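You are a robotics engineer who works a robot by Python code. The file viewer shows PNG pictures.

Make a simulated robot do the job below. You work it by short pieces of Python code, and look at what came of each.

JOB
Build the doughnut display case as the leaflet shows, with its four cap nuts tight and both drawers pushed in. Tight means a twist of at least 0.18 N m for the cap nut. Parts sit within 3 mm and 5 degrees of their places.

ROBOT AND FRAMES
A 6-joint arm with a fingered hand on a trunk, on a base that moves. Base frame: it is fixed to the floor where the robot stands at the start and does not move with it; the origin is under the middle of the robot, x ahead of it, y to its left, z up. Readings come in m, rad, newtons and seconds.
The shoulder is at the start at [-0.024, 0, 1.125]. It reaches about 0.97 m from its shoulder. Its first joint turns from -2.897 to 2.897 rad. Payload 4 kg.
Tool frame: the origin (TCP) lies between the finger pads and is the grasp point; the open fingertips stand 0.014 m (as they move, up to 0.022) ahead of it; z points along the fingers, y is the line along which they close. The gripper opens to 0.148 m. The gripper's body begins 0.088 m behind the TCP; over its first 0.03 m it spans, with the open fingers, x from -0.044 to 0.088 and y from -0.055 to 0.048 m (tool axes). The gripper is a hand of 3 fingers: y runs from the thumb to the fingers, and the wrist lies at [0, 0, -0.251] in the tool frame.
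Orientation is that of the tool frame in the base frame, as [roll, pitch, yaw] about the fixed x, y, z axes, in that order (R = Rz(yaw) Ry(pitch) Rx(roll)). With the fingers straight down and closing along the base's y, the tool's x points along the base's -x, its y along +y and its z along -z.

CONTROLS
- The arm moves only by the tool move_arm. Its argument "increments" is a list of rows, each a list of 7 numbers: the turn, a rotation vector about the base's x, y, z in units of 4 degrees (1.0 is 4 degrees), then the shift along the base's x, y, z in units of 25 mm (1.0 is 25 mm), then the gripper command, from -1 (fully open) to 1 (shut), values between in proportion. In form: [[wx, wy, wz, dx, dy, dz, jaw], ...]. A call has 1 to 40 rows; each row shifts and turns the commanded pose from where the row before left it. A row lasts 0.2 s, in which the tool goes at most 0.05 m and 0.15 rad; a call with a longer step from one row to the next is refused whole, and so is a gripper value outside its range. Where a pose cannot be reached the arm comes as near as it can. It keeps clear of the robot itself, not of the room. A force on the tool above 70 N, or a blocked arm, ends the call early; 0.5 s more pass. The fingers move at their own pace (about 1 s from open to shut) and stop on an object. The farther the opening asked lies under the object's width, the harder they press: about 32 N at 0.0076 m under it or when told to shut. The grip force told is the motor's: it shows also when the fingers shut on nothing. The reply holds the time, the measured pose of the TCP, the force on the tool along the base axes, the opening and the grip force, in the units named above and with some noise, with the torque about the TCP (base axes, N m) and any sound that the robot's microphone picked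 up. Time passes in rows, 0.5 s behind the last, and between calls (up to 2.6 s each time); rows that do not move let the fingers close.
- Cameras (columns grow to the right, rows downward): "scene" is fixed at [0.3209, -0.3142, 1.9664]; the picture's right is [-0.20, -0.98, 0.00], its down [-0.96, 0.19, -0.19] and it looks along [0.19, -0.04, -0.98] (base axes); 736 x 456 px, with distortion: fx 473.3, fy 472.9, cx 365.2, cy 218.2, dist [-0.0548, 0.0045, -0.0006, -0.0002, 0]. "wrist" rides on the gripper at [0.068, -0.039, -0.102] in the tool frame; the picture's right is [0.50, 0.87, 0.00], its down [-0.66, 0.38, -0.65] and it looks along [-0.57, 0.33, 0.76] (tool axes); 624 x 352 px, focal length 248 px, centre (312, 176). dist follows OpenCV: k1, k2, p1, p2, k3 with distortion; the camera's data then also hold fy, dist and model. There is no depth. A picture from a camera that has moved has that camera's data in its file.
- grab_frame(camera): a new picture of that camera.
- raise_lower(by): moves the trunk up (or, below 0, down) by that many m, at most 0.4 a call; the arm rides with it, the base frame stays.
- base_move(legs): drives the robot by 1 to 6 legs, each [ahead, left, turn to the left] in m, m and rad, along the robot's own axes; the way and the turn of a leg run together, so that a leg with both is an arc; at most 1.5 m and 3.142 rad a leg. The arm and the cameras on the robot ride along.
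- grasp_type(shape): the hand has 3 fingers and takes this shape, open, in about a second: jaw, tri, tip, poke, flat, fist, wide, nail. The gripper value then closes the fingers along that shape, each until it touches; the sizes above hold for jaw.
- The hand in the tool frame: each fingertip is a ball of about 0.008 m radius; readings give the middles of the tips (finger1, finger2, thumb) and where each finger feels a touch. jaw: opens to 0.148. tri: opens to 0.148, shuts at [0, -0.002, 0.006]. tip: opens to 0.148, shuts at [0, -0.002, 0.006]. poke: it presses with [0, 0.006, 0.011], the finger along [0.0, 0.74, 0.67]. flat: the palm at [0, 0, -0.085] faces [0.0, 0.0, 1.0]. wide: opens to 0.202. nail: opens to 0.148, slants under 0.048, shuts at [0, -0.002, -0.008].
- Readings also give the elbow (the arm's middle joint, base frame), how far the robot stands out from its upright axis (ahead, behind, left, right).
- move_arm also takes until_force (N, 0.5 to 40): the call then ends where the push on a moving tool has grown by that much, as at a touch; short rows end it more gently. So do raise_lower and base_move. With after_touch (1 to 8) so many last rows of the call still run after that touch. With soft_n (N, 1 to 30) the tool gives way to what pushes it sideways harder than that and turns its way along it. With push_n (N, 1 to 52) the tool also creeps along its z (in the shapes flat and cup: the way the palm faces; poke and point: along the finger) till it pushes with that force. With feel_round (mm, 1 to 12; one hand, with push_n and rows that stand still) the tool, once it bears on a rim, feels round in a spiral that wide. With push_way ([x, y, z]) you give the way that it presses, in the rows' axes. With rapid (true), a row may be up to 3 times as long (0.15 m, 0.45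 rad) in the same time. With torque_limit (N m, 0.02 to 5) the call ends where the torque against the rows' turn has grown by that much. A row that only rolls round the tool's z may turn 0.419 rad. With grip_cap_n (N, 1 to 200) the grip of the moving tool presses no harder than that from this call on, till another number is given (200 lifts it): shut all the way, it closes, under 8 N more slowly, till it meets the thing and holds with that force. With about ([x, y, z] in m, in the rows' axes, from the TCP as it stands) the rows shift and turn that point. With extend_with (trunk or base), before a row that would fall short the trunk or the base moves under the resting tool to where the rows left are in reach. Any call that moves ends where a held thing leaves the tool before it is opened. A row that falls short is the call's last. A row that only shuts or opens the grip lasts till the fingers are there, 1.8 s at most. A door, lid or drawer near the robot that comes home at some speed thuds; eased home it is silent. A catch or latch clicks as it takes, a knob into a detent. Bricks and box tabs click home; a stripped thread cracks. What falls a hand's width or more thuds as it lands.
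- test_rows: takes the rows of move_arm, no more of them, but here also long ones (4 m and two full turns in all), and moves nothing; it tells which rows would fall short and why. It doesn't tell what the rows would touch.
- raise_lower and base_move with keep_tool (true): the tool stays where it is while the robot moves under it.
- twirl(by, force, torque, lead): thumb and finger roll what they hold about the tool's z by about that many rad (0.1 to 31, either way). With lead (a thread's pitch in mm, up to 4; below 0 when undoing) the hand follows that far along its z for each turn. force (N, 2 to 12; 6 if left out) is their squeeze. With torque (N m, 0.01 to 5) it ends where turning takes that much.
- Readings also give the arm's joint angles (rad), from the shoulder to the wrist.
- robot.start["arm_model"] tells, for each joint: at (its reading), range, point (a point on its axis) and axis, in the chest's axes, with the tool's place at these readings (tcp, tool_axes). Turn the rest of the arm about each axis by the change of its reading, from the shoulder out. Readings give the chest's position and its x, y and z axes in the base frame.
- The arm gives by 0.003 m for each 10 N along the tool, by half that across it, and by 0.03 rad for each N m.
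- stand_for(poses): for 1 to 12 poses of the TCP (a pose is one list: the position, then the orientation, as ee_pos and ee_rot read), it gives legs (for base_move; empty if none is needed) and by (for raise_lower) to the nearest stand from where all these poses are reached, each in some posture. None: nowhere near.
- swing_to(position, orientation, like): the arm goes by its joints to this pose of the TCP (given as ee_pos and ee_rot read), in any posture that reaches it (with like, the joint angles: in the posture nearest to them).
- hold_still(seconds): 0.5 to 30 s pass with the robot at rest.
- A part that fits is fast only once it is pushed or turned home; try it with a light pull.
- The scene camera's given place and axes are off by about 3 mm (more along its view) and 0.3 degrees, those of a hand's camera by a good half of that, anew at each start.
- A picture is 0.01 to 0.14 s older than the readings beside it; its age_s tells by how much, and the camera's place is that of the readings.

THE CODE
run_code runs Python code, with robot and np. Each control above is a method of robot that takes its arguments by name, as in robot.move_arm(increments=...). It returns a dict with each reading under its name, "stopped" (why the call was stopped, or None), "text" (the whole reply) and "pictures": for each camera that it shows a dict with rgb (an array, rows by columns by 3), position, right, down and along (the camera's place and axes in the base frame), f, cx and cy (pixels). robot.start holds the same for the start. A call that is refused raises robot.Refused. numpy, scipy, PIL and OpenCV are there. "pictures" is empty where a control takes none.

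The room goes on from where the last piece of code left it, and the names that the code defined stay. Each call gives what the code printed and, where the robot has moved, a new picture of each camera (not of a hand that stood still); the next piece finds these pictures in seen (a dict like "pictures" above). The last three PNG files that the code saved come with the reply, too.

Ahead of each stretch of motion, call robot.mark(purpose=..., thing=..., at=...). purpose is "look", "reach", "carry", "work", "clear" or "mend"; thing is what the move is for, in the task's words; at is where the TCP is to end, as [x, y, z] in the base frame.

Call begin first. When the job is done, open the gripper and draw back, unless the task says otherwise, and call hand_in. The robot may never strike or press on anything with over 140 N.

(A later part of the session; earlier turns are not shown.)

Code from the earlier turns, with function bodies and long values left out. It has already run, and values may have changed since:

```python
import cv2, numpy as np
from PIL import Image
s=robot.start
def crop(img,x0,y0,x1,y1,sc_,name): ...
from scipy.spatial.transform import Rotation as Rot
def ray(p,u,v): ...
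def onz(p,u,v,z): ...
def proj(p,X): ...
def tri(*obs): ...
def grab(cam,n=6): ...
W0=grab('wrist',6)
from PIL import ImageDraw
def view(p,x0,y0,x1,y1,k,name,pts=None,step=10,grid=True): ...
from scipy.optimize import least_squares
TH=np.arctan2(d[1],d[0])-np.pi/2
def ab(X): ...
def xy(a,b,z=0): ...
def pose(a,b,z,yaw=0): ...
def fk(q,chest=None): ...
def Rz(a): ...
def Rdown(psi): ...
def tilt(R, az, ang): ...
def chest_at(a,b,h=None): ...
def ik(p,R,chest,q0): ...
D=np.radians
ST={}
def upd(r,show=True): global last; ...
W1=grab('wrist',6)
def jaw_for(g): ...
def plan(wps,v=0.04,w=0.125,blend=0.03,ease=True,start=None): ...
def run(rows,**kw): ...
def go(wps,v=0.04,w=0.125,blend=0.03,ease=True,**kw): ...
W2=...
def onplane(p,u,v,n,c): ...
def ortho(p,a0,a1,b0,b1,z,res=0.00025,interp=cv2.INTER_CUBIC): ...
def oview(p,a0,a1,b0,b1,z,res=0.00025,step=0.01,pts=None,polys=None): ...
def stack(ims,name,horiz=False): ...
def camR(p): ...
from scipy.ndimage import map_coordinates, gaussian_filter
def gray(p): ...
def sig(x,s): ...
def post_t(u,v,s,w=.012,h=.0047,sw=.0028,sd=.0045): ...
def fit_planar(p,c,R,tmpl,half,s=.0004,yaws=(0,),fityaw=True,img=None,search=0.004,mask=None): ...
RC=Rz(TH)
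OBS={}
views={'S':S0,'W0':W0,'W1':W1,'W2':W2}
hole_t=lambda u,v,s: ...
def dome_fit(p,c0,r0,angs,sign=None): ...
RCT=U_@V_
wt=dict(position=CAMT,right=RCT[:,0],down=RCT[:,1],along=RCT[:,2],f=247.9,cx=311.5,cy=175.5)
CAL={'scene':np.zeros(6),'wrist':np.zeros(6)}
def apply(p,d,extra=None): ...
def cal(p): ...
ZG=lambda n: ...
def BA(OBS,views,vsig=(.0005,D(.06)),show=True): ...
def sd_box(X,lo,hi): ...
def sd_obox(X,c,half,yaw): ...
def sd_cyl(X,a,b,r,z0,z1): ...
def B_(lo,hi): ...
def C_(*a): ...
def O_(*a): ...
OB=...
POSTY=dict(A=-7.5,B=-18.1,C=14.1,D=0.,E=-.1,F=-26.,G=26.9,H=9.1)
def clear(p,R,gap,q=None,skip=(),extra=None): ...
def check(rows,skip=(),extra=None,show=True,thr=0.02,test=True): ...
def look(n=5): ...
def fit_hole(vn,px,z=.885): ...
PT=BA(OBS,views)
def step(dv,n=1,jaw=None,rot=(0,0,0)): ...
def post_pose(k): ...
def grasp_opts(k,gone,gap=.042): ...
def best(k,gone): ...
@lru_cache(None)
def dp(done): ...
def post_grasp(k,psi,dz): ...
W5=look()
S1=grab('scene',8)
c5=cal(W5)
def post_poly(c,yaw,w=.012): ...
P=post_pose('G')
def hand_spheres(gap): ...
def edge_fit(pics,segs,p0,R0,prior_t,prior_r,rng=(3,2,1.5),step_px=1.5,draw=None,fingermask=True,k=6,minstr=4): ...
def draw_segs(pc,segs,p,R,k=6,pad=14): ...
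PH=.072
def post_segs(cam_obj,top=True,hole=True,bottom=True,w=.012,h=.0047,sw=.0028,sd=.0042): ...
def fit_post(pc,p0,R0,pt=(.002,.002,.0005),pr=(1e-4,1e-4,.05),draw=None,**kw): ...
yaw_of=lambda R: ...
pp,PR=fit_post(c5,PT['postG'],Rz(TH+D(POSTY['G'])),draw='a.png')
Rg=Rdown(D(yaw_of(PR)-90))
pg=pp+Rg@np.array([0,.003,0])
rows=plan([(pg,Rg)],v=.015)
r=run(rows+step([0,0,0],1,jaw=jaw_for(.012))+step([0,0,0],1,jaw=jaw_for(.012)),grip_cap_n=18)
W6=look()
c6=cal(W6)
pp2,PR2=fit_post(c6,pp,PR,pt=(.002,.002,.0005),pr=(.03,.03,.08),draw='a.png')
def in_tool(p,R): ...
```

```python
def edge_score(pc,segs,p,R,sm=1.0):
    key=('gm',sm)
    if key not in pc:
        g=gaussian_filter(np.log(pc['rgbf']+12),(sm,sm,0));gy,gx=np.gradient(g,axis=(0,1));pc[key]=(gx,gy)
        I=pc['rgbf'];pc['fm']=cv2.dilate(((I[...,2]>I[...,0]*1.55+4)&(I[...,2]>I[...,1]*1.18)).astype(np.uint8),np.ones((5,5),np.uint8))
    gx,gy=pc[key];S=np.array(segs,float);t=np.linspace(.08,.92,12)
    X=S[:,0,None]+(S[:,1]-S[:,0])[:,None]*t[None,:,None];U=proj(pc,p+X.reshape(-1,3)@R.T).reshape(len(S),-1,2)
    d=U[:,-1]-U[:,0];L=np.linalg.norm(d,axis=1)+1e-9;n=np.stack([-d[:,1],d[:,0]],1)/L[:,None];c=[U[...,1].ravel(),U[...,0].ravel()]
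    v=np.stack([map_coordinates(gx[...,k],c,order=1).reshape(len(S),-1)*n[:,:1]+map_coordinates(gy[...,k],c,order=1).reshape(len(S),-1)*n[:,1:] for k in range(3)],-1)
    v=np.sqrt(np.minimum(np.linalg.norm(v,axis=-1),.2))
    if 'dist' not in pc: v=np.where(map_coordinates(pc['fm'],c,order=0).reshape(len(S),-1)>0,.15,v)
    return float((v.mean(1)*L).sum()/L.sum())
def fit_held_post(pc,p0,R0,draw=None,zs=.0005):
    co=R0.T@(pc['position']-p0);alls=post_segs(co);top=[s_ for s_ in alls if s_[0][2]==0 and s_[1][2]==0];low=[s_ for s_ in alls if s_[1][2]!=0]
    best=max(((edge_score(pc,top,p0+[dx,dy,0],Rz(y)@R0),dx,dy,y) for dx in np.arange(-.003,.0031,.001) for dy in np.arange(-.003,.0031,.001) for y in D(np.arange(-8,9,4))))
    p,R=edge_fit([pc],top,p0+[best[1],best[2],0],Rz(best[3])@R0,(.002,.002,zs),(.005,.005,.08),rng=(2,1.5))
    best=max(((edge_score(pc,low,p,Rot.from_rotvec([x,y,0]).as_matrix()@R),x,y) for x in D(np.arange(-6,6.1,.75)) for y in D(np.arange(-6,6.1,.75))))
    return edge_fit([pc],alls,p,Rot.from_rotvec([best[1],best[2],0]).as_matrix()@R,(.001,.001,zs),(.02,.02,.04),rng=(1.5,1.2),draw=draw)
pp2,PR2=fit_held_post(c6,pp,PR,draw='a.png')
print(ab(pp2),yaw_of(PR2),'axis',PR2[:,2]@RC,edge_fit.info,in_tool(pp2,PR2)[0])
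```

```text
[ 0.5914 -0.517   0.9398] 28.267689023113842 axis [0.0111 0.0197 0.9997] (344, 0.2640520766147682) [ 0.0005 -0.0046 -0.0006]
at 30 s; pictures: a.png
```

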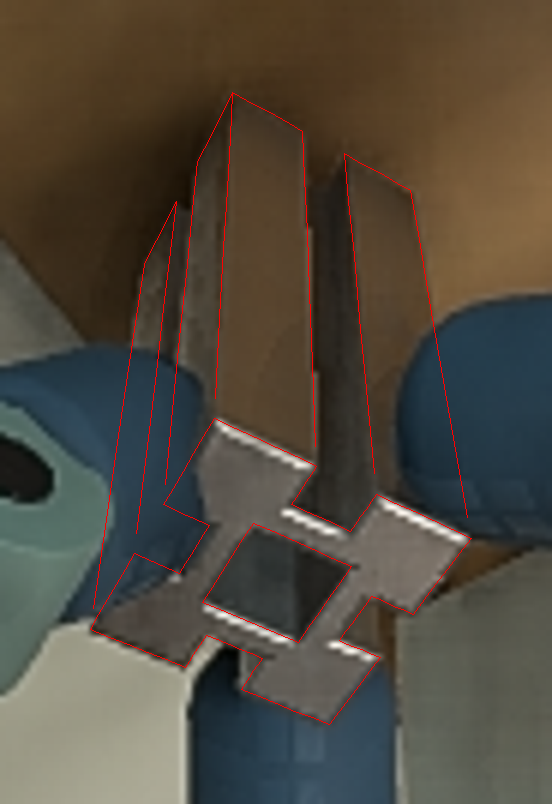

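```python
RA,RB=.072,.108;ZB=.872;RH=.154;SH=.010
RODS=dict(FL=(-RA,RB),FR=(-RA,-RB),BL=(RA,RB),BR=(RA,-RB))
def rod_segs(k,cam_obj,z0=0,z1=RH,foot=True,top=True,w=.004):
    c=np.array([*RODS[k],0.]);v=cam_obj-c;S=[];corners=set()
    for m in range(4):
        Q=Rz(m*np.pi/2);f=lambda *a:c+Q@np.array(a,float)
        if (Q.T@v)[0]>w:
            corners^={m,(m+1)%4}
            if foot: S.append((f(w,-w,z0),f(w,w,z0)))
            if top: S.append((f(w,-w,RH),f(w,w,RH)))
    for m in corners:
        Q=Rz(m*np.pi/2);S.append((c+Q@[w,-w,z0+.002],c+Q@[w,-w,z1]))
    if top:
        d=v[:2]/np.linalg.norm(v[:2]);n=np.array([-d[1],d[0],0])*.003
        for sg in(1,-1): S.append((c+sg*n+[0,0,RH+.002],c+sg*n+[0,0,RH+SH-.001]))
    return S
def plate_segs(z=0,ha=.09,hb=.126):
    P=[(ha,hb,z),(-ha,hb,z),(-ha,-hb,z),(ha,-hb,z)];return [(np.array(P[i]),np.array(P[(i+1)%4])) for i in range(4)]
cS1=cal(S1);Bp=xy(.635,.099,ZB);BR_=Rz(TH)
co=BR_.T@(cS1['position']-Bp)
segs=plate_segs()+sum([rod_segs(k,co,foot=False,top=False) for k in RODS],[])
Bp,BR_=edge_fit([cS1],segs,Bp,BR_,(.005,.005,.0005),(1e-4,1e-4,.03),rng=(2.5,1.5,1.2),draw='a.png',k=8)
print(ab(Bp),yaw_of(BR_),edge_fit.info)
def rod_xy(k,z=0): return Bp+BR_@np.array([*RODS[k],z])
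def set_base():
    for k in RODS: P=ab(rod_xy(k));OB['rod'+k]=C_(P[0],P[1],.0055,.85,1.037)
    OB['base']=O_((*ab(Bp)[:2],.866),(.09,.126,.006),D(yaw_of(BR_)))
set_base();print({k:ab(rod_xy(k)) for k in RODS})
HP,HR=in_tool(pp2,PR2)
def tool_for(pobj,Robj): R=Robj@HR.T;return pobj-R@HP,R
def near_yaw(Rb,psi):
    return min((Rb@Rz(m*np.pi/2) for m in range(4)),key=lambda R:Rot.from_matrix((R@HR.T)@Rdown(psi).T).magnitude())
def held_post(): return np.array([[*(HP+HR@[0,0,-z]),.017] for z in np.linspace(.017,PH-.017,4)])
OB.pop('postG')
Rt=near_yaw(BR_,D(-90));ph,Rh=tool_for(rod_xy('FR',RH+SH+.006+PH)+xy(.03*np.cos(D(-60)),.03*np.sin(D(-60))),Rt)
p0=ST['p'];rows=plan([(p0+[0,0,.10],None),((p0+ph)/2*[1,1,0]+[0,0,1.09],None),(ph,Rh)],v=.035,blend=.04)
rows=plan([(p0+[0,0,.11],None),(ph,Rh)],v=.035,blend=.035);check(rows,extra=held_post())
```

```text
[0.6333 0.0984 0.8722] 0.33322888783465965 (311, 0.14341035161163784)
{'FL': array([0.5607, 0.206 , 0.8722]), 'FR': array([ 0.562 , -0.01  ,  0.8722]), 'BL': array([0.7047, 0.2069, 0.8722]), 'BR': array([ 0.706 , -0.0091,  0.8722])}
rows 19 ik 0.0 q [ 0.15 -0.15  0.    2.1   0.04  1.04 -0.15] step 0.14 | every row is in reach | near: {'counter': (16, 'held', 0), 'rodFR': (16, 'held', 18)}
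at 30 s; pictures: scene, wrist, a.png
```

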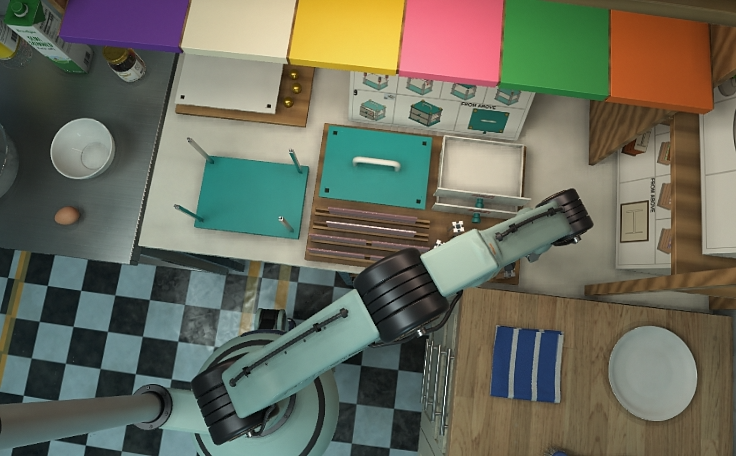

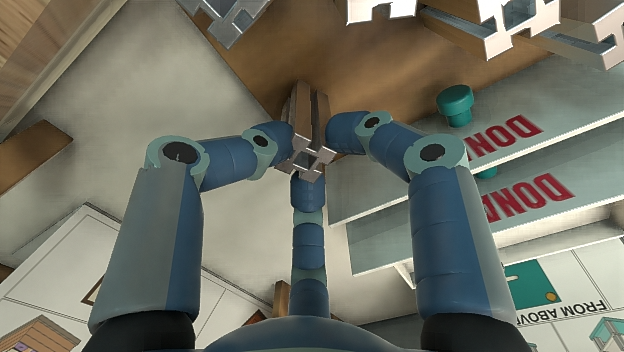

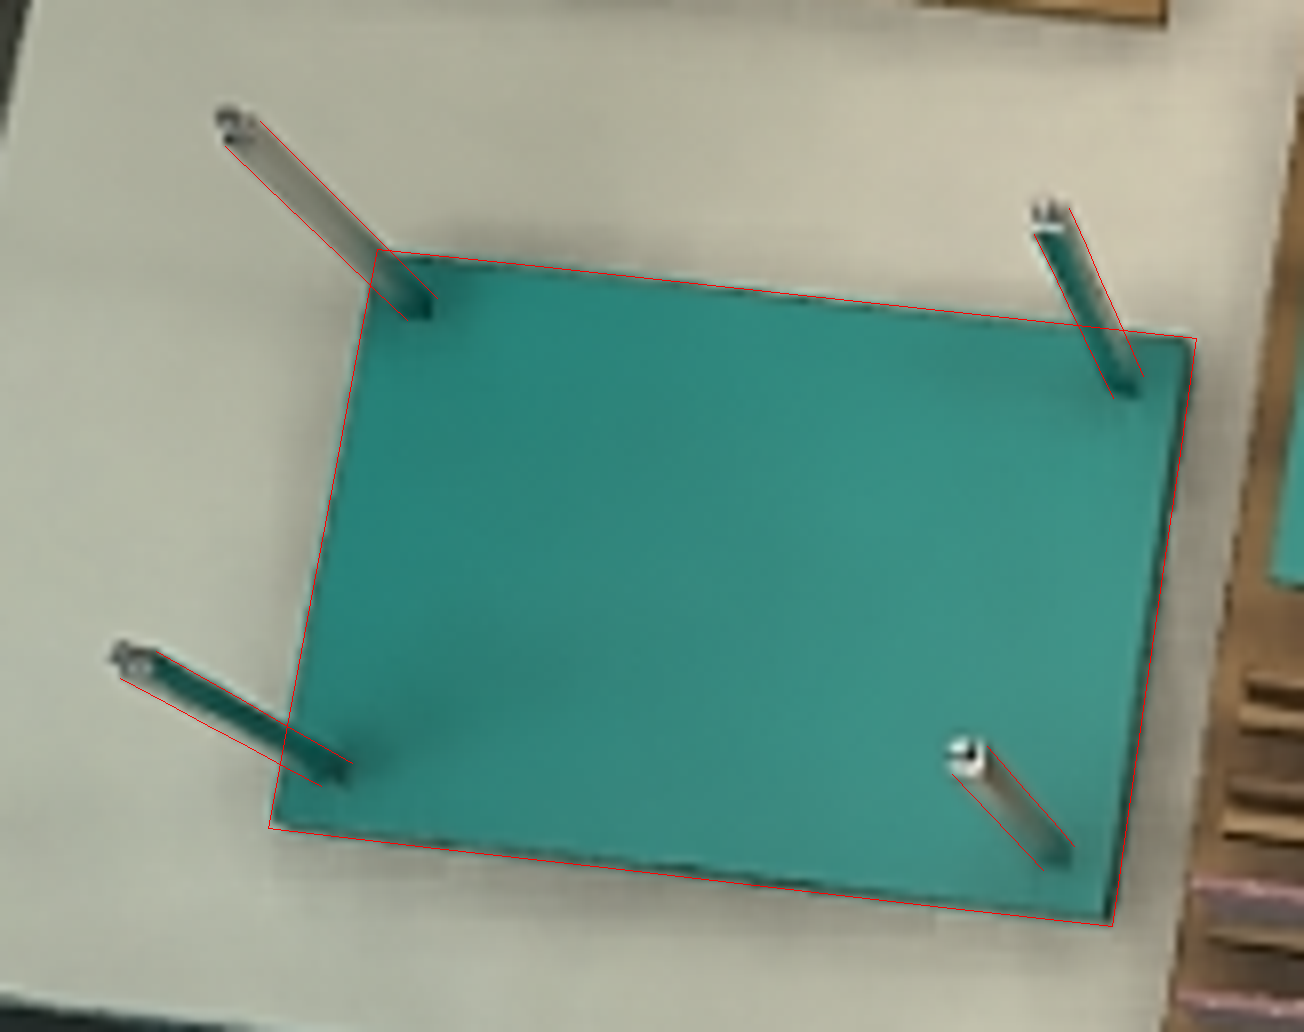

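```python
robot.mark(purpose='carry',thing='first post',at=list(tool_for(rod_xy('FR',PH+.006),Rt)[0]))
r=run(rows);print(r['text'].split('joint angles')[0].split('finger_gap')[1]);W7=look();c7=cal(W7)
print('target',ab(ph),'rot err',np.degrees(Rot.from_matrix(ST['R']@Rh.T).as_rotvec()))
pp,PR=fit_held_post(c7,ST['p']+ST['R']@HP,ST['R']@HR,draw='a.png',zs=.001)
print(ab(pp),yaw_of(PR),'axis',PR[:,2]@RC,edge_fit.info,in_tool(pp,PR)[0],HP)
view(W7,230,0,390,200,6,'b.png',pts=proj(c7,[rod_xy('FR',z) for z in(0,RH,RH+SH)]))
```

```text
t 34.7 stop None | ab [ 0.5823 -0.037   1.1159] F [-0.7, 0.0, -1.1] T [-0.01, 0.02, 0.02] gap 0.0262 grip 18.1
: 0.0262
gripper_force: 18.1
shape: jaw
fingertips: [[0.0174, 0.0087, 0.005], [-0.0166, 0.0076, 0.0052], [0.0006, -0.0151, 0.0034]]
touch: [[0.0117, 0.0081, 0.0051], [-0.0123, 0.0073, 0.005], [-0.0001, -0.0111, 0.0035]]

cam in tool [ 0.0677 -0.0408 -0.1015] [-0.13  0.1   0.01]
target [ 0.5816 -0.0364  1.1137] rot err [-0.4323  0.024  -0.2024]
[ 0.5784 -0.0378  1.1146] -0.1566546562859204 axis [0.0038 0.0004 1.    ] (348, 0.28757552836395783) [-0.0009 -0.0039  0.0012] [ 0.0005 -0.0046 -0.0006]
at 35 s; pictures: scene, wrist, a.png, b.png
```

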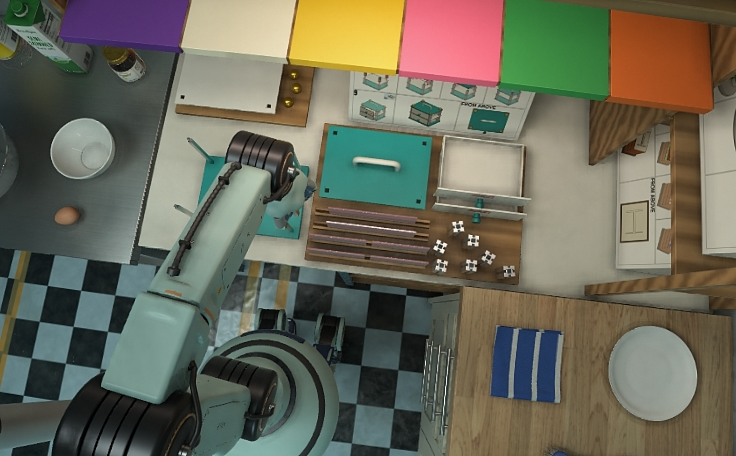

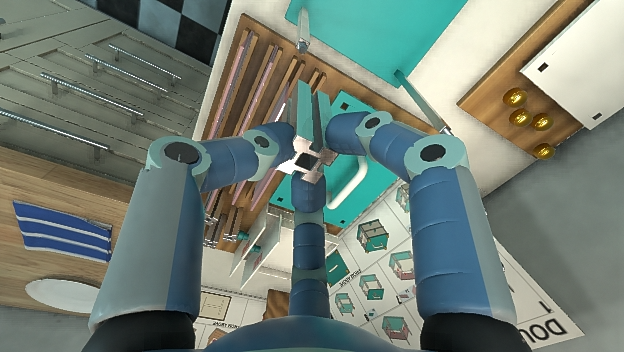

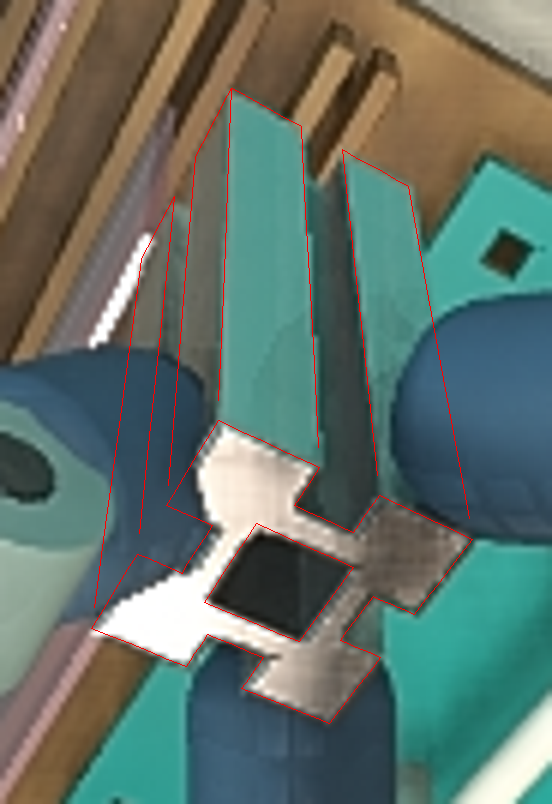

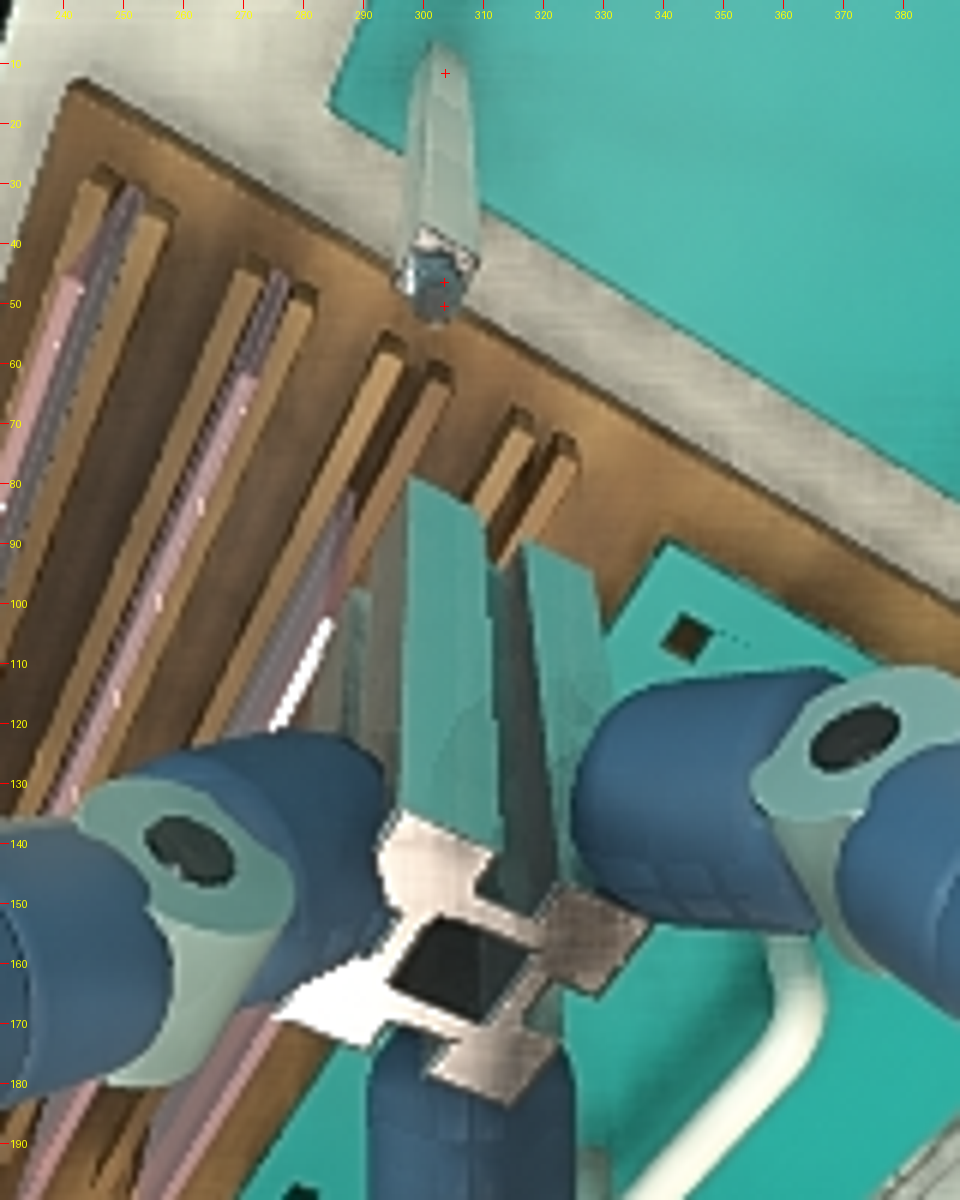

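```python
views['W7']=W7;views['W5']=W5
OBS[('hFL','W7')]=fit_hole('W7',(344,105.5),.887);OBS[('sFR','W7')]=fit_hole('W7',(543,67),.891);OBS[('sBR','W7')]=fit_hole('W7',(597,116),.891)
pp5,_=fit_post(c5,PT['postG'],Rz(TH+D(POSTY['G'])));OBS[('postG','W5')]=proj(c5,pp5)
cal0={k:v.copy() for k,v in CAL.items()}
def from_ee(p,tp,tR):
    q=dict(p);q['position']=tp+tR@np.array([.0685,-.0394,-.1017]);q['right'],q['down'],q['along']=(tR@RCT).T;return q
v2=dict(views)
for n in('W3','W5','W7'): v2[n]=from_ee(views[n],views[n]['tp'],views[n]['tR'])
v2['W0']=from_ee(W0,np.array(s['ee_pos']),Rot.from_euler('xyz',s['ee_rot']).as_matrix())
v2['W2']=from_ee(W2,np.array([0.5496,-0.4862,1.0688]),Rot.from_euler('xyz',[2.441,0.426,1.708]).as_matrix())
v2['W1']=from_ee(W1,np.array([0.3009,-0.5285,1.1276]),Rot.from_euler('xyz',[-3.142,0.002,2.839]).as_matrix())
print('EE');_=BA(OBS,v2,vsig=(.001,D(.15)));CAL.update({k:v.copy() for k,v in cal0.items()})
print('CAM');PT=BA(OBS,views,vsig=(.001,D(.15)))
```

```text
EE
scene [ 0.5099  0.2761 -0.524 ] [-0.0259  0.1416 -0.0584] wrist [0.5378 0.4935 0.4622] [-0.1274 -0.0278  0.0175] sd [0.4891 1.2521 1.0901] [0.127  0.0819 0.0845] rms 0.2998505192816009
W0 [-1.5887 -0.5227  0.7082] [ 0.0244 -0.0741 -0.0092]
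W1 [ 1.1848  1.2535 -0.6159] [ 0.0173 -0.0091 -0.0252]
W2 [-0.0883 -0.1871  0.0048] [-0.0147  0.0065 -0.021 ]
W3 [-0.1986  0.0605 -0.4625] [ 0.0379  0.0399 -0.0605]
W7 [ 0.0597 -0.0245  0.1797] [-0.0096 -0.0224  0.016 ]
W5 [ 0.3732 -0.1233  0.1724] [-0.0106 -0.0216  0.0064]
hBL [ 0.8095 -0.0791  0.889 ] [1.2 1.1 1.9]
hBR [ 0.8088 -0.2949  0.8891] [1.2 1.  1.9]
hFL [ 0.6656 -0.0785  0.8891] [1.  1.  1.9]
hFR [ 0.6649 -0.2947  0.8891] [1.  0.9 1.9]
postA [ 0.5163 -0.3541  0.9402] [1.  0.9 1.8]
postB [ 0.5574 -0.3475  0.9402] [1.  0.9 1.8]
postC [ 0.6064 -0.3829  0.9403] [1.  0.9 1.8]
postD [ 0.5793 -0.4188  0.9402] [1.  1.  1.8]
postE [ 0.5243 -0.4188  0.9402] [1.  0.9 1.8]
postF [ 0.5459 -0.4549  0.9402] [1.  1.  1.8]
postG [ 0.5937 -0.5154  0.9402] [1.  1.1 1.8]
postH [ 0.5213 -0.5022  0.9402] [1.  1.1 1.8]
sFR [0.8576 0.0899 0.8931] [1.6 1.3 2.1]
CAM
scene [ 0.7762  0.3019 -0.3919] [-0.039   0.1116 -0.1051] wrist [ 0.5642 -0.2969  0.3254] [-0.041  -0.0165 -0.0043] sd [0.474  1.1844 1.0705] [0.113  0.0796 0.0834] rms 0.23654741006925267
W0 [-0.037  -0.1099  0.9065] [-0.0101 -0.0502 -0.0108]
W1 [-0.478   0.3265 -0.8659] [-0.0013  0.0204  0.0204]
W2 [ 0.0018 -0.353   0.1997] [-0.036  -0.0181 -0.0309]
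W3 [-0.5367  0.1169 -0.3012] [ 0.0372  0.0668 -0.0746]
W7 [ 0.6435  0.0433 -0.0601] [ 0.0021 -0.055   0.0291]
W5 [0.5036 0.0472 0.1275] [-0.0006 -0.0266  0.0119]
hBL [ 0.8094 -0.0785  0.8881] [1.2 1.  1.8]
hBR [ 0.8088 -0.2946  0.8881] [1.1 1.  1.8]
hFL [ 0.6654 -0.0782  0.8881] [1.  1.  1.8]
hFR [ 0.6649 -0.2944  0.8881] [1.  0.8 1.8]
postA [ 0.5162 -0.354   0.9396] [0.9 0.7 1.8]
postB [ 0.5574 -0.3474  0.9396] [0.9 0.8 1.8]
postC [ 0.6063 -0.3827  0.9396] [0.9 0.8 1.8]
postD [ 0.5794 -0.4187  0.9396] [0.9 0.8 1.8]
postE [ 0.5243 -0.4186  0.9396] [0.9 0.8 1.8]
postF [ 0.5459 -0.4547  0.9396] [0.9 0.9 1.8]
postG [ 0.5938 -0.5153  0.9396] [0.9 1.  1.8]
postH [ 0.5213 -0.5022  0.9396] [0.9 0.9 1.8]
sFR [0.8572 0.0906 0.8925] [1.6 1.3 2.1]
at 35 s; pictures: none, as the robot has not moved
```

```python
def seg_visible_split(pc,segs,p,R,occ):
    """cut segments where they are hidden in mask occ"""
    out=[];H,W=occ.shape
    for A,B in segs:
        A=np.array(A,float);B=np.array(B,float);t=np.linspace(0,1,61);X=p+(A+(B-A)*t[:,None])@R.T
        dep=(X-pc['position'])@pc['along'];U=proj(pc,X)
        ok=(dep>.03)&(U[:,0]>3)&(U[:,0]<W-4)&(U[:,1]>3)&(U[:,1]<H-4);ok[ok]=occ[U[ok,1].round().astype(int),U[ok,0].round().astype(int)]==0
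        i=0
        while i<61:
            if ok[i]:
                j=i
                while j<60 and ok[j+1]: j+=1
                if j>i+1: out.append((A+(B-A)*t[i],A+(B-A)*t[j]))
                i=j
            i+=1
    return out
def occ_mask(pc,gap,hulls=(),tp=None,tR=None,dil=3):
    H,W=pc['rgb'].shape[:2];m=np.zeros((H,W),np.uint8)
    if 'dist' not in pc:
        S,N=hand_spheres(gap);tR=camR(pc)@RCT.T;tp=pc['position']-tR@np.array([.0688,-.039,-.1015])
        prev=None
        for s_,n in zip(S,N):
            if n not in('f1','f2','th'): continue
            X=tp+tR@s_[:3];dep=(X-pc['position'])@pc['along']
            if dep<.02: prev=None;continue
            u=tuple(int(x) for x in proj(pc,X));rr=int(pc['f']*(s_[3]+.002)/dep*1.1);cv2.circle(m,u,rr,1,-1)
            if prev and prev[2]==n: cv2.line(m,u,prev[0],1,2*min(rr,prev[1]))
            prev=(u,rr,n)
        m[305:,60:560]=1
    for X in hulls: cv2.fillConvexPoly(m,cv2.convexHull(np.clip(proj(pc,X),-3000,3000).astype(np.int32)),1)
    return cv2.dilate(m,np.ones((2*dil+1,2*dil+1),np.uint8))
def box_pts(p,R,lo,hi): return np.array([p+R@np.array([x,y,z]) for x in(lo[0],hi[0]) for y in(lo[1],hi[1]) for z in(lo[2],hi[2])])
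SEAT={k:0. for k in RODS}   # height of what is already stacked on each rod
def fit_base(pc,gap,hulls=(),rods='FL FR BL BR',plate=True,draw=None,pt=(.002,.002,.0004),pr=(.0015,.0015,.004),rng=(3,2,1.3),extra=()):
    co=BR_.T@(pc['position']-Bp);occ=occ_mask(pc,gap,hulls);segs=list(extra)
    for k in rods.split(): segs+=rod_segs(k,co,z0=SEAT[k],foot=SEAT[k]==0)
    segs=seg_visible_split(pc,segs,Bp,BR_,occ)
    if plate:
        occ2=occ_mask(pc,gap,list(hulls)+[box_pts(rod_xy(k),BR_,(-.004,-.004,0),(.004,.004,RH+SH)) for k in RODS]+[box_pts(rod_xy(k),BR_,(-.012,-.012,0),(.012,.012,SEAT[k])) for k in RODS if SEAT[k]>0])
        ps=[s_ for s_ in plate_segs() if (co-s_[0])@np.cross(s_[1]-s_[0],[0,0,1])<0]
        segs+=seg_visible_split(pc,ps,Bp,BR_,occ2)
    return edge_fit([pc],segs,Bp,BR_,pt,pr,rng=rng,draw=draw,fingermask=False)
c7=cal(W7);pp,PR=fit_held_post(c7,ST['p']+ST['R']@HP,ST['R']@HR,zs=.001)
post_hull=lambda pp,PR:box_pts(pp,PR,(-.012,-.012,-PH),(.012,.012,0))
for kw in (dict(rods='FR',plate=False),dict(rods='FR',plate=True),dict()):
    bp,bR=fit_base(c7,.026,[post_hull(pp,PR)],draw='a.png',**kw)
    print(ab(bp),yaw_of(bR),bR[:,2]@RC,edge_fit.info,'stud',ab(bp+bR@[*RODS['FR'],RH]))
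print('post bottom',ab(pp-PR[:,2]*PH),'top',ab(pp),yaw_of(PR))
```

```text
[0.633  0.0975 0.8722] 0.32802288777925126 [0.0012 0.0001 1.    ] (58, 0.17846500475640284) stud [ 0.5618 -0.0109  1.0264]
[0.6319 0.0995 0.872 ] 0.48971940061123065 [ 0.0015 -0.0028  1.    ] (180, 0.08592290190017982) stud [ 0.5611 -0.0095  1.0258]
[0.6323 0.0994 0.8717] 0.31541382533735096 [ 0.0011 -0.0043  1.    ] (260, 0.12682481363114634) stud [ 0.561  -0.0096  1.0253]
post bottom [ 0.5784 -0.0377  1.043 ] top [ 0.5789 -0.0379  1.115 ] 0.13700145166357297
at 35 s; pictures: a.png
```

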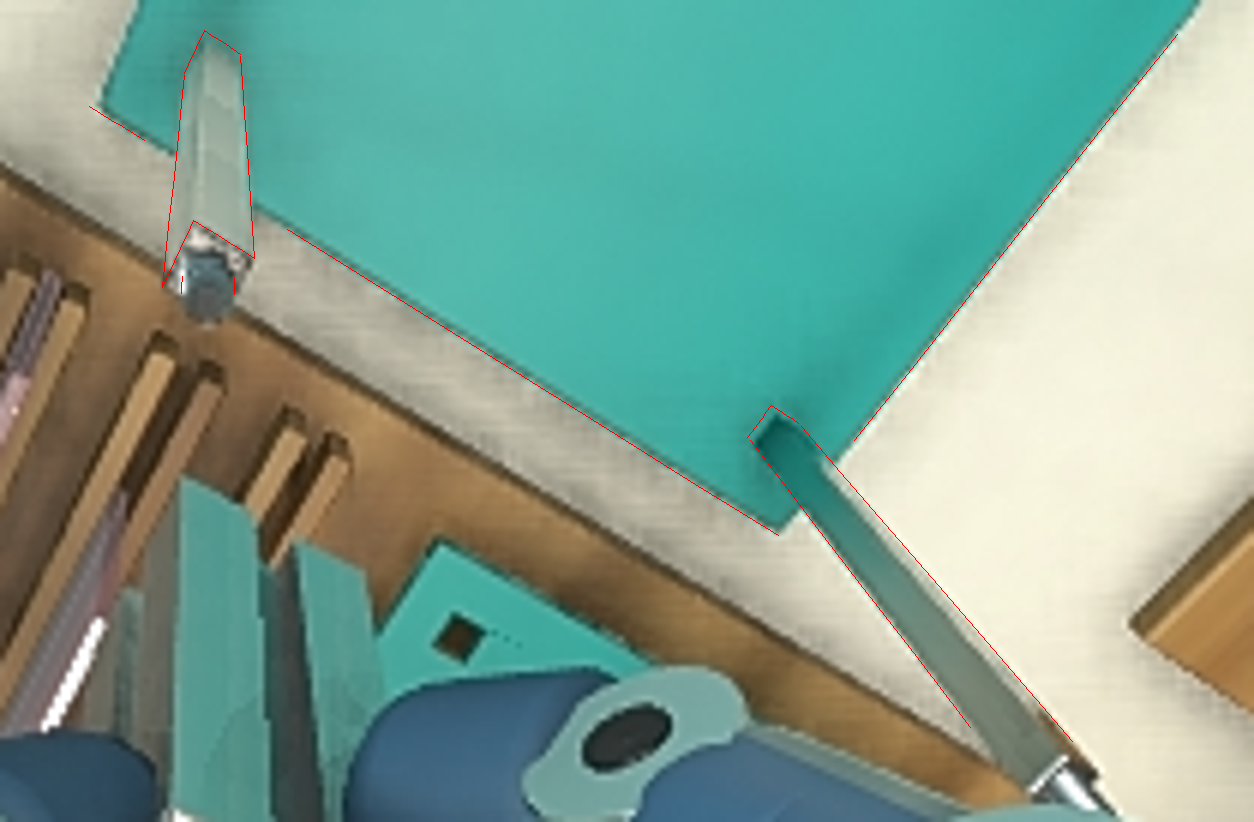

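```python
def plate_segs(z=0,ha=.089,hb=.125):
    P=[(ha,hb,z),(-ha,hb,z),(-ha,-hb,z),(ha,-hb,z)];return [(np.array(P[i]),np.array(P[(i+1)%4])) for i in range(4)]
for kw in (dict(),dict(rods='FR',plate=True),dict(rods='FR',plate=False)):
    bp,bR=fit_base(c7,.026,[post_hull(pp,PR)],**kw)
    print(ab(bp),yaw_of(bR),bR[:,2]@RC,edge_fit.info,'stud',ab(bp+bR@[*RODS['FR'],RH]))
draw_segs(c7,rod_segs('FR',bR.T@(c7['position']-bp)),bp,bR,k=16,pad=8).save('a.png')
```

```text
[0.6325 0.0987 0.8726] 0.4879845886681293 [-0.0003 -0.001   1.    ] (259, 0.1293907900267754) stud [ 0.5613 -0.01    1.0265]
[0.6325 0.0987 0.8726] 0.43784927681538255 [-0.0001 -0.0014  1.    ] (182, 0.08825847148843852) stud [ 0.5614 -0.0101  1.0264]
[0.633  0.0975 0.8722] 0.32802288777925126 [0.0012 0.0001 1.    ] (58, 0.17846500475640284) stud [ 0.5618 -0.0109  1.0264]
at 35 s; pictures: a.png
```

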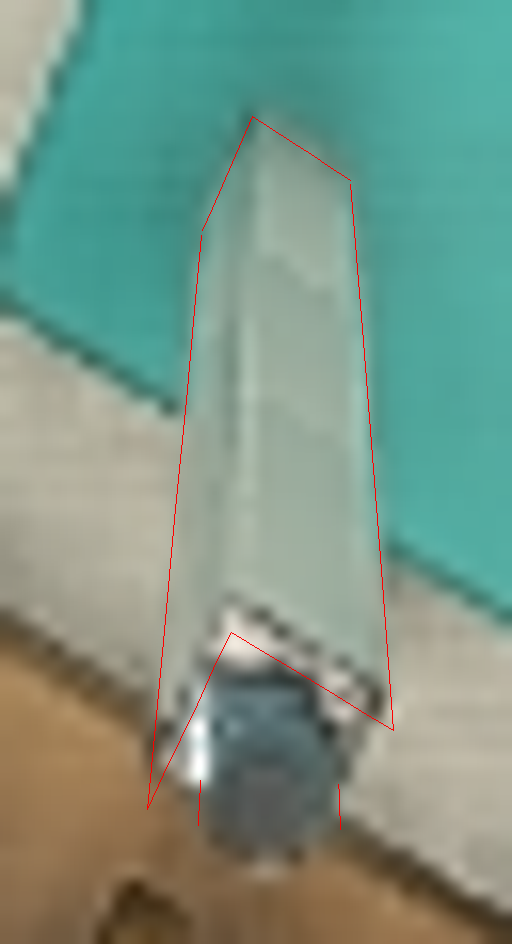

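```python
bp,bR=fit_base(c7,.026,[post_hull(pp,PR)])
im0=draw_segs(c7,rod_segs('FR',bR.T@(c7['position']-bp)),bp,bR,k=16,pad=8)
Bp,BR_=bp.copy(),Rz(TH+D(yaw_of(bR)));Bp[2]=ZB;set_base()
def servo(pp,PR,pt,Rt):
    dR=Rt@PR.T;return pt+dR@(ST['p']-pp),dR@ST['R']
def sym4(Rb,PR): return min((Rb@Rz(m*np.pi/2) for m in range(4)),key=lambda R:Rot.from_matrix(R@PR.T).magnitude())
HP,HR=in_tool(pp,PR)
pt_,Rt_=servo(pp,PR,bp+bR@[*RODS['FR'],RH]+[0,0,SH+.004+PH],sym4(BR_,PR))
r=go([(pt_,Rt_)],v=.02);W8=look();c8=cal(W8)
pp,PR=fit_held_post(c8,ST['p']+ST['R']@HP,ST['R']@HR,zs=.001)
bp,bR=fit_base(c8,.026,[post_hull(pp,PR)],draw='b.png')
print(ab(bp),yaw_of(bR),bR[:,2]@RC,edge_fit.info,'stud',ab(bp+bR@[*RODS['FR'],RH]))
print('post bottom',ab(pp-PR[:,2]*PH),'top',ab(pp),yaw_of(PR))
im0.save('a.png')
```

```text
t 35.7 stop None | ab [ 0.5639 -0.0086  1.1139] F [0.6, -0.3, -0.6] T [-0.01, -0.02, 0.01] gap 0.0262 grip 18.0
cam in tool [ 0.068  -0.04   -0.1005] [-0.22  0.06  0.1 ]
[0.6329 0.0991 0.8725] 0.4418580763204286 [-0.0026 -0.0016  1.    ] (199, 0.09041572221568336) stud [ 0.5613 -0.0097  1.0261]
post bottom [ 0.561  -0.0091  1.0405] top [ 0.5611 -0.0092  1.1125] 0.48535599742596464
at 36 s; pictures: scene, wrist, b.png, a.png
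```

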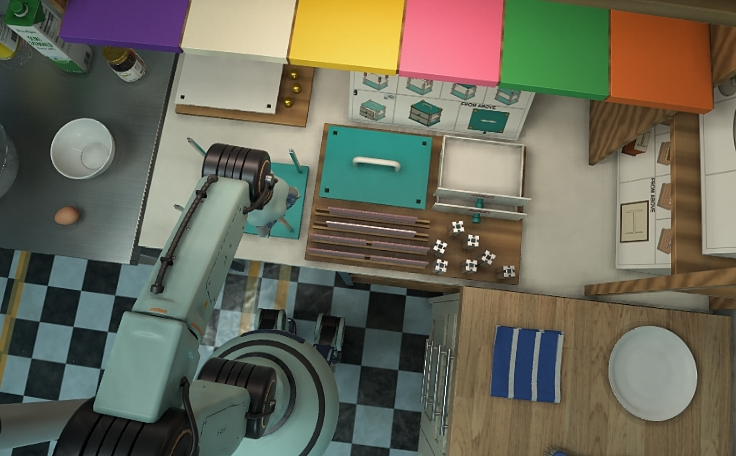

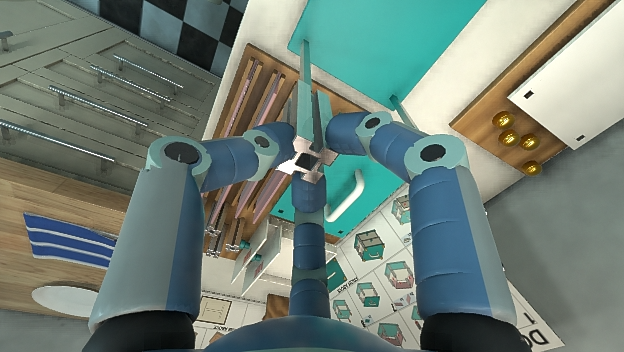

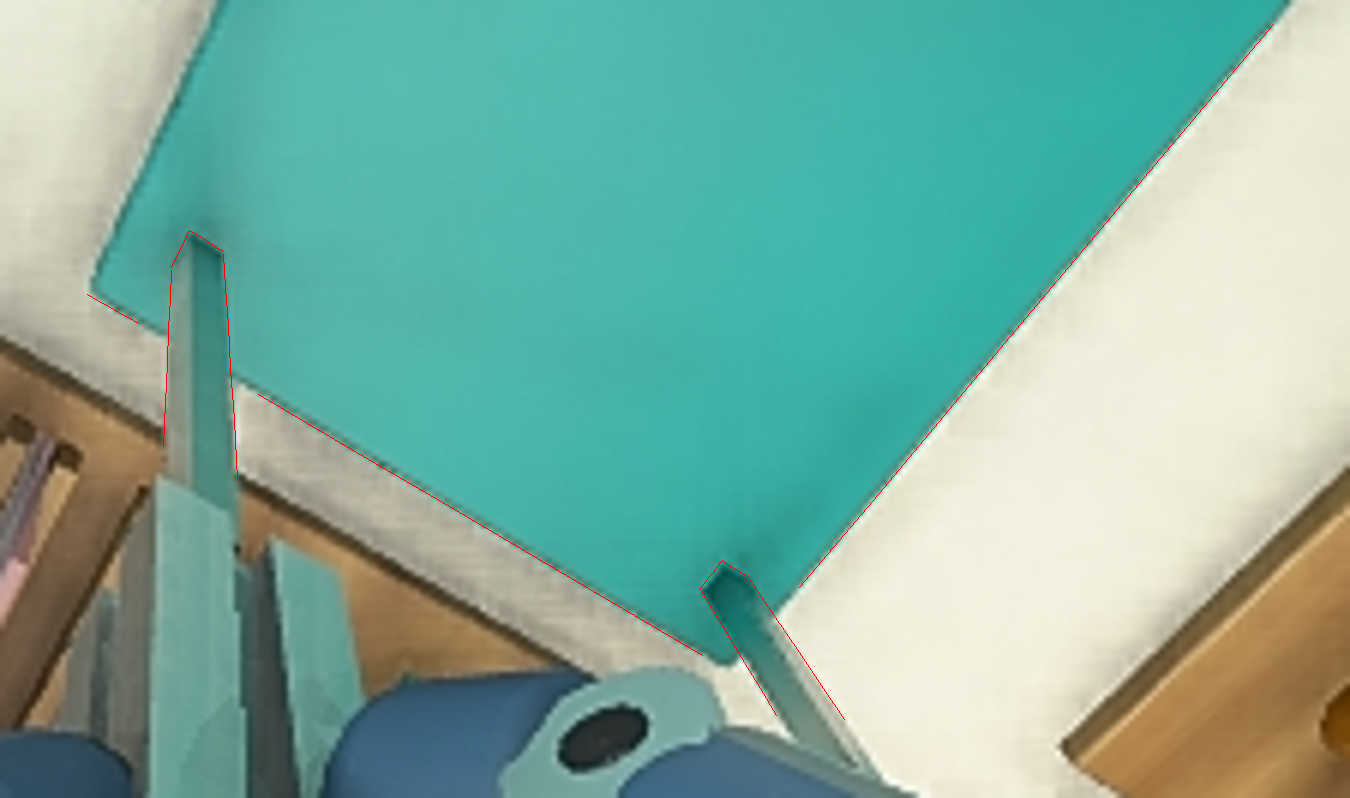

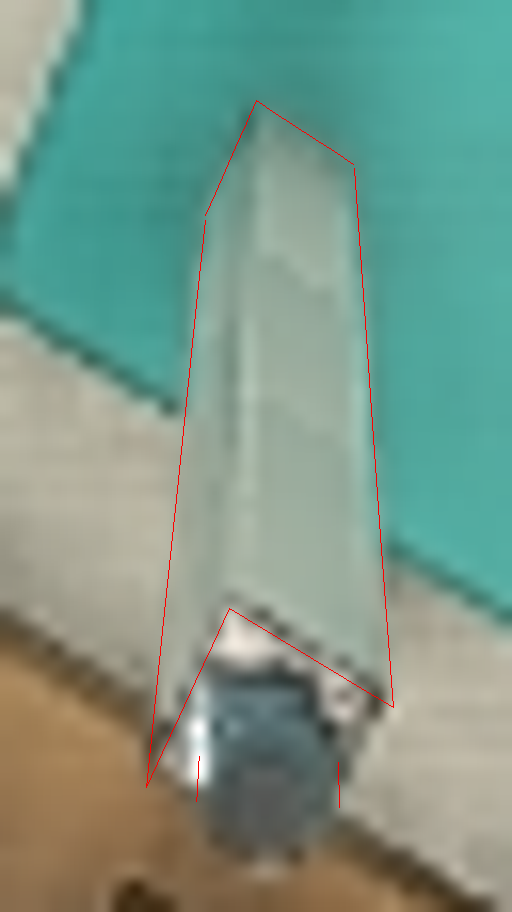

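```python
d=(bp+bR@[*RODS['FR'],RH])-(pp-PR[:,2]*PH);d[2]=0
r=run(step(d+[0,0,-.002])+step([0,0,-.028],7),until_force=3)
print(r['text'].split('finger_gap')[1].split('trunk')[0])
```

```text
t 37.6 stop None | ab [ 0.5646 -0.0088  1.0826] F [0.7, -0.2, -0.5] T [-0.04, 0.0, 0.02] gap 0.0257 grip 17.6
: 0.0257
gripper_force: 17.6
shape: jaw
fingertips: [[0.0174, 0.0087, 0.005], [-0.0172, 0.0077, 0.0052], [0.0006, -0.0151, 0.0034]]
touch: [[0.0124, 0.008, 0.0049], [-0.0124, 0.0079, 0.0055], [0.0002, -0.0104, 0.0034]]
joint angles: [0.058, -0.166, 0.0, 2.217, 0.019, 0.935, -0.054]
elbow: [0.2418, -0.0765, 1.5034]
joints allow a turn about the tool's z of: [2.967, -2.967]
at 38 s; pictures: scene, wrist
```

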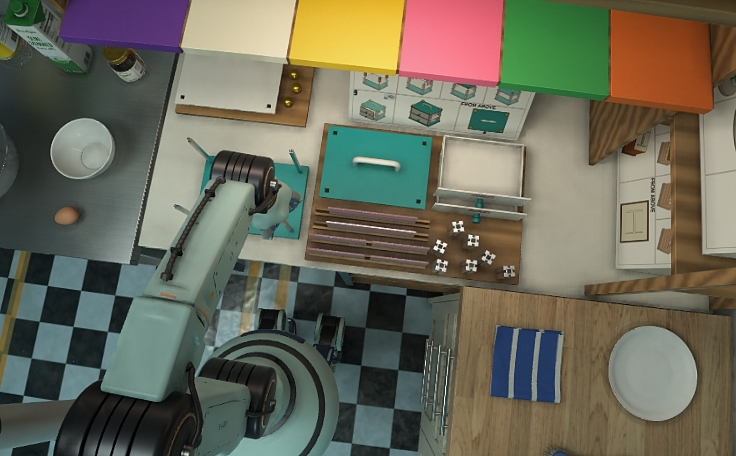

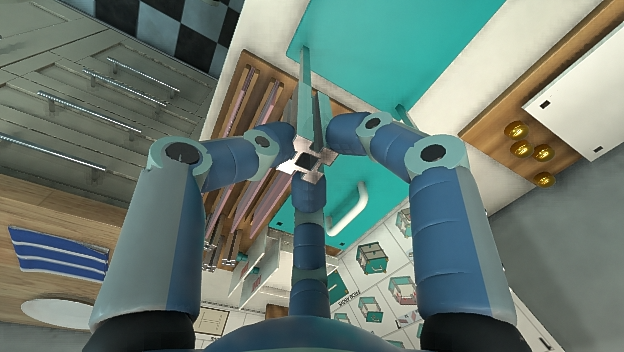

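```python
r=go([(np.r_[ST['p'][:2],.962],None)],v=.016)
r=run(step([0,0,-.021],7),until_force=3)
print(r['text'].split('finger_gap')[1].split('trunk')[0]);W9=look();c9=cal(W9)
pp,PR=fit_held_post(c9,ST['p']+ST['R']@HP,ST['R']@HR,zs=.001,draw='a.png')
print('post bottom',ab(pp-PR[:,2]*PH),'top',ab(pp),yaw_of(PR))
```

```text
t 39.7 stop None | ab [ 0.5641 -0.0099  0.962 ] F [-0.7, -3.5, 1.0] T [-0.03, 0.0, 0.0] gap 0.0256 grip 18.0
t 40.8 stop stopped in row 3: the force on the tool changed by as much as was asked; the commanded pose now lies on the row's line, as far along as the tool got | ab [ 0.5646 -0.0101  0.9583] F [-0.2, -2.0, -0.3] T [-0.01, 0.02, 0.03] gap 0.0256 grip 17.7
: 0.0256
gripper_force: 17.7
shape: jaw
fingertips: [[0.0171, 0.0089, 0.0049], [-0.0168, 0.0083, 0.0052], [0.0006, -0.0151, 0.0034]]
touch: [[0.0126, 0.0089, 0.0049], [-0.0114, 0.0095, 0.0059], [0.0, -0.0114, 0.0018]]
joint angles: [0.058, 0.08, 0.0, 2.379, 0.033, 0.525, -0.07]
elbow: [0.3276, -0.1103, 1.4809]
joints allow a turn about the tool's z of: [2.967, -2.967]

cam in tool [ 0.0695 -0.0399 -0.1013] [-0.23  0.02  0.06]
post bottom [ 0.563 -0.009  0.886] top [ 0.5622 -0.009   0.958 ] 0.0022575073183783343
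at 41 s; pictures: scene, wrist, a.png
```

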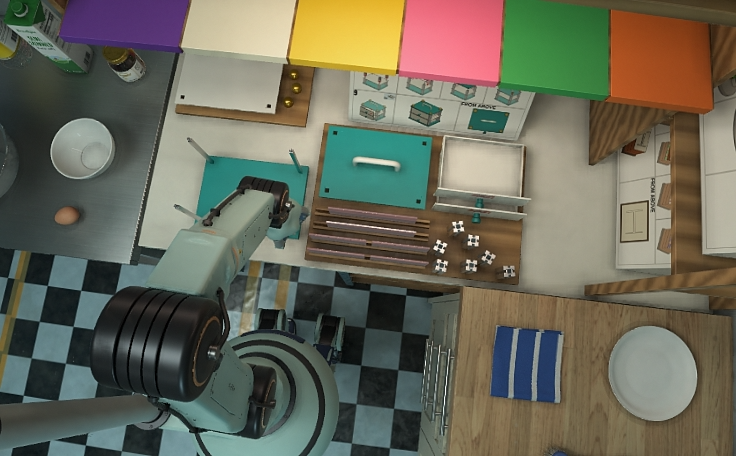

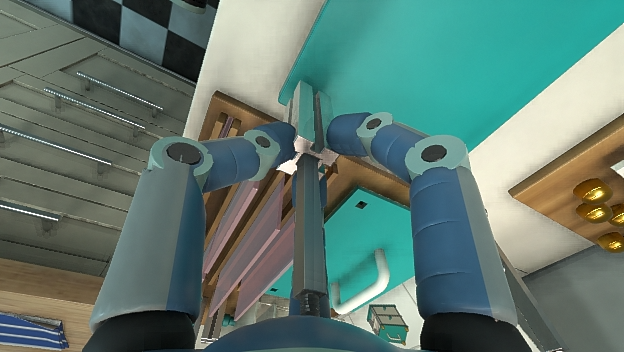

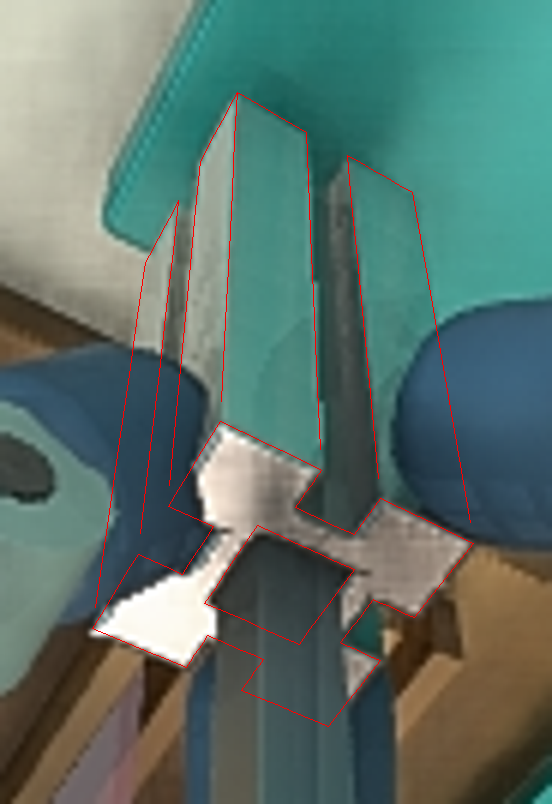

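```python
r=run(step([0,-.0008,-.002])+step([0,0,-.014],7),until_force=5)
print(r['text'].split('finger_gap')[1].split('trunk')[0]);W9=look();c9=cal(W9)
pp,PR=fit_held_post(c9,ST['p']+ST['R']@HP,ST['R']@HR,zs=.001)
print('post bottom',ab(pp-PR[:,2]*PH),'top',ab(pp),yaw_of(PR));view(W9,240,60,380,340,4,'a.png')
```

```text
t 42.8 stop stopped in row 7: the force on the tool changed by as much as was asked; the commanded pose now lies on the row's line, as far along as the tool got | ab [ 0.5638 -0.0096  0.9503] F [-1.2, 0.3, 2.8] T [-0.01, 0.04, 0.0] gap 0.0261 grip 17.7
: 0.0261
gripper_force: 17.7
shape: jaw
fingertips: [[0.0171, 0.0089, 0.0049], [-0.0163, 0.0083, 0.0054], [0.0006, -0.0151, 0.0034]]
touch: [[0.012, 0.0089, 0.0051], [-0.0118, 0.0095, 0.0048], [0.0002, -0.0122, 0.0021]]
joint angles: [0.058, 0.103, 0.0, 2.384, 0.035, 0.499, -0.072]
elbow: [0.3367, -0.1119, 1.4823]
joints allow a turn about the tool's z of: [2.967, -2.967]

cam in tool [ 0.0676 -0.0379 -0.0998] [-0.28  0.08  0.  ]
post bottom [ 0.5639 -0.0106  0.8771] top [ 0.5633 -0.01    0.9491] 0.36439655400916
at 43 s; pictures: scene, wrist, a.png
```

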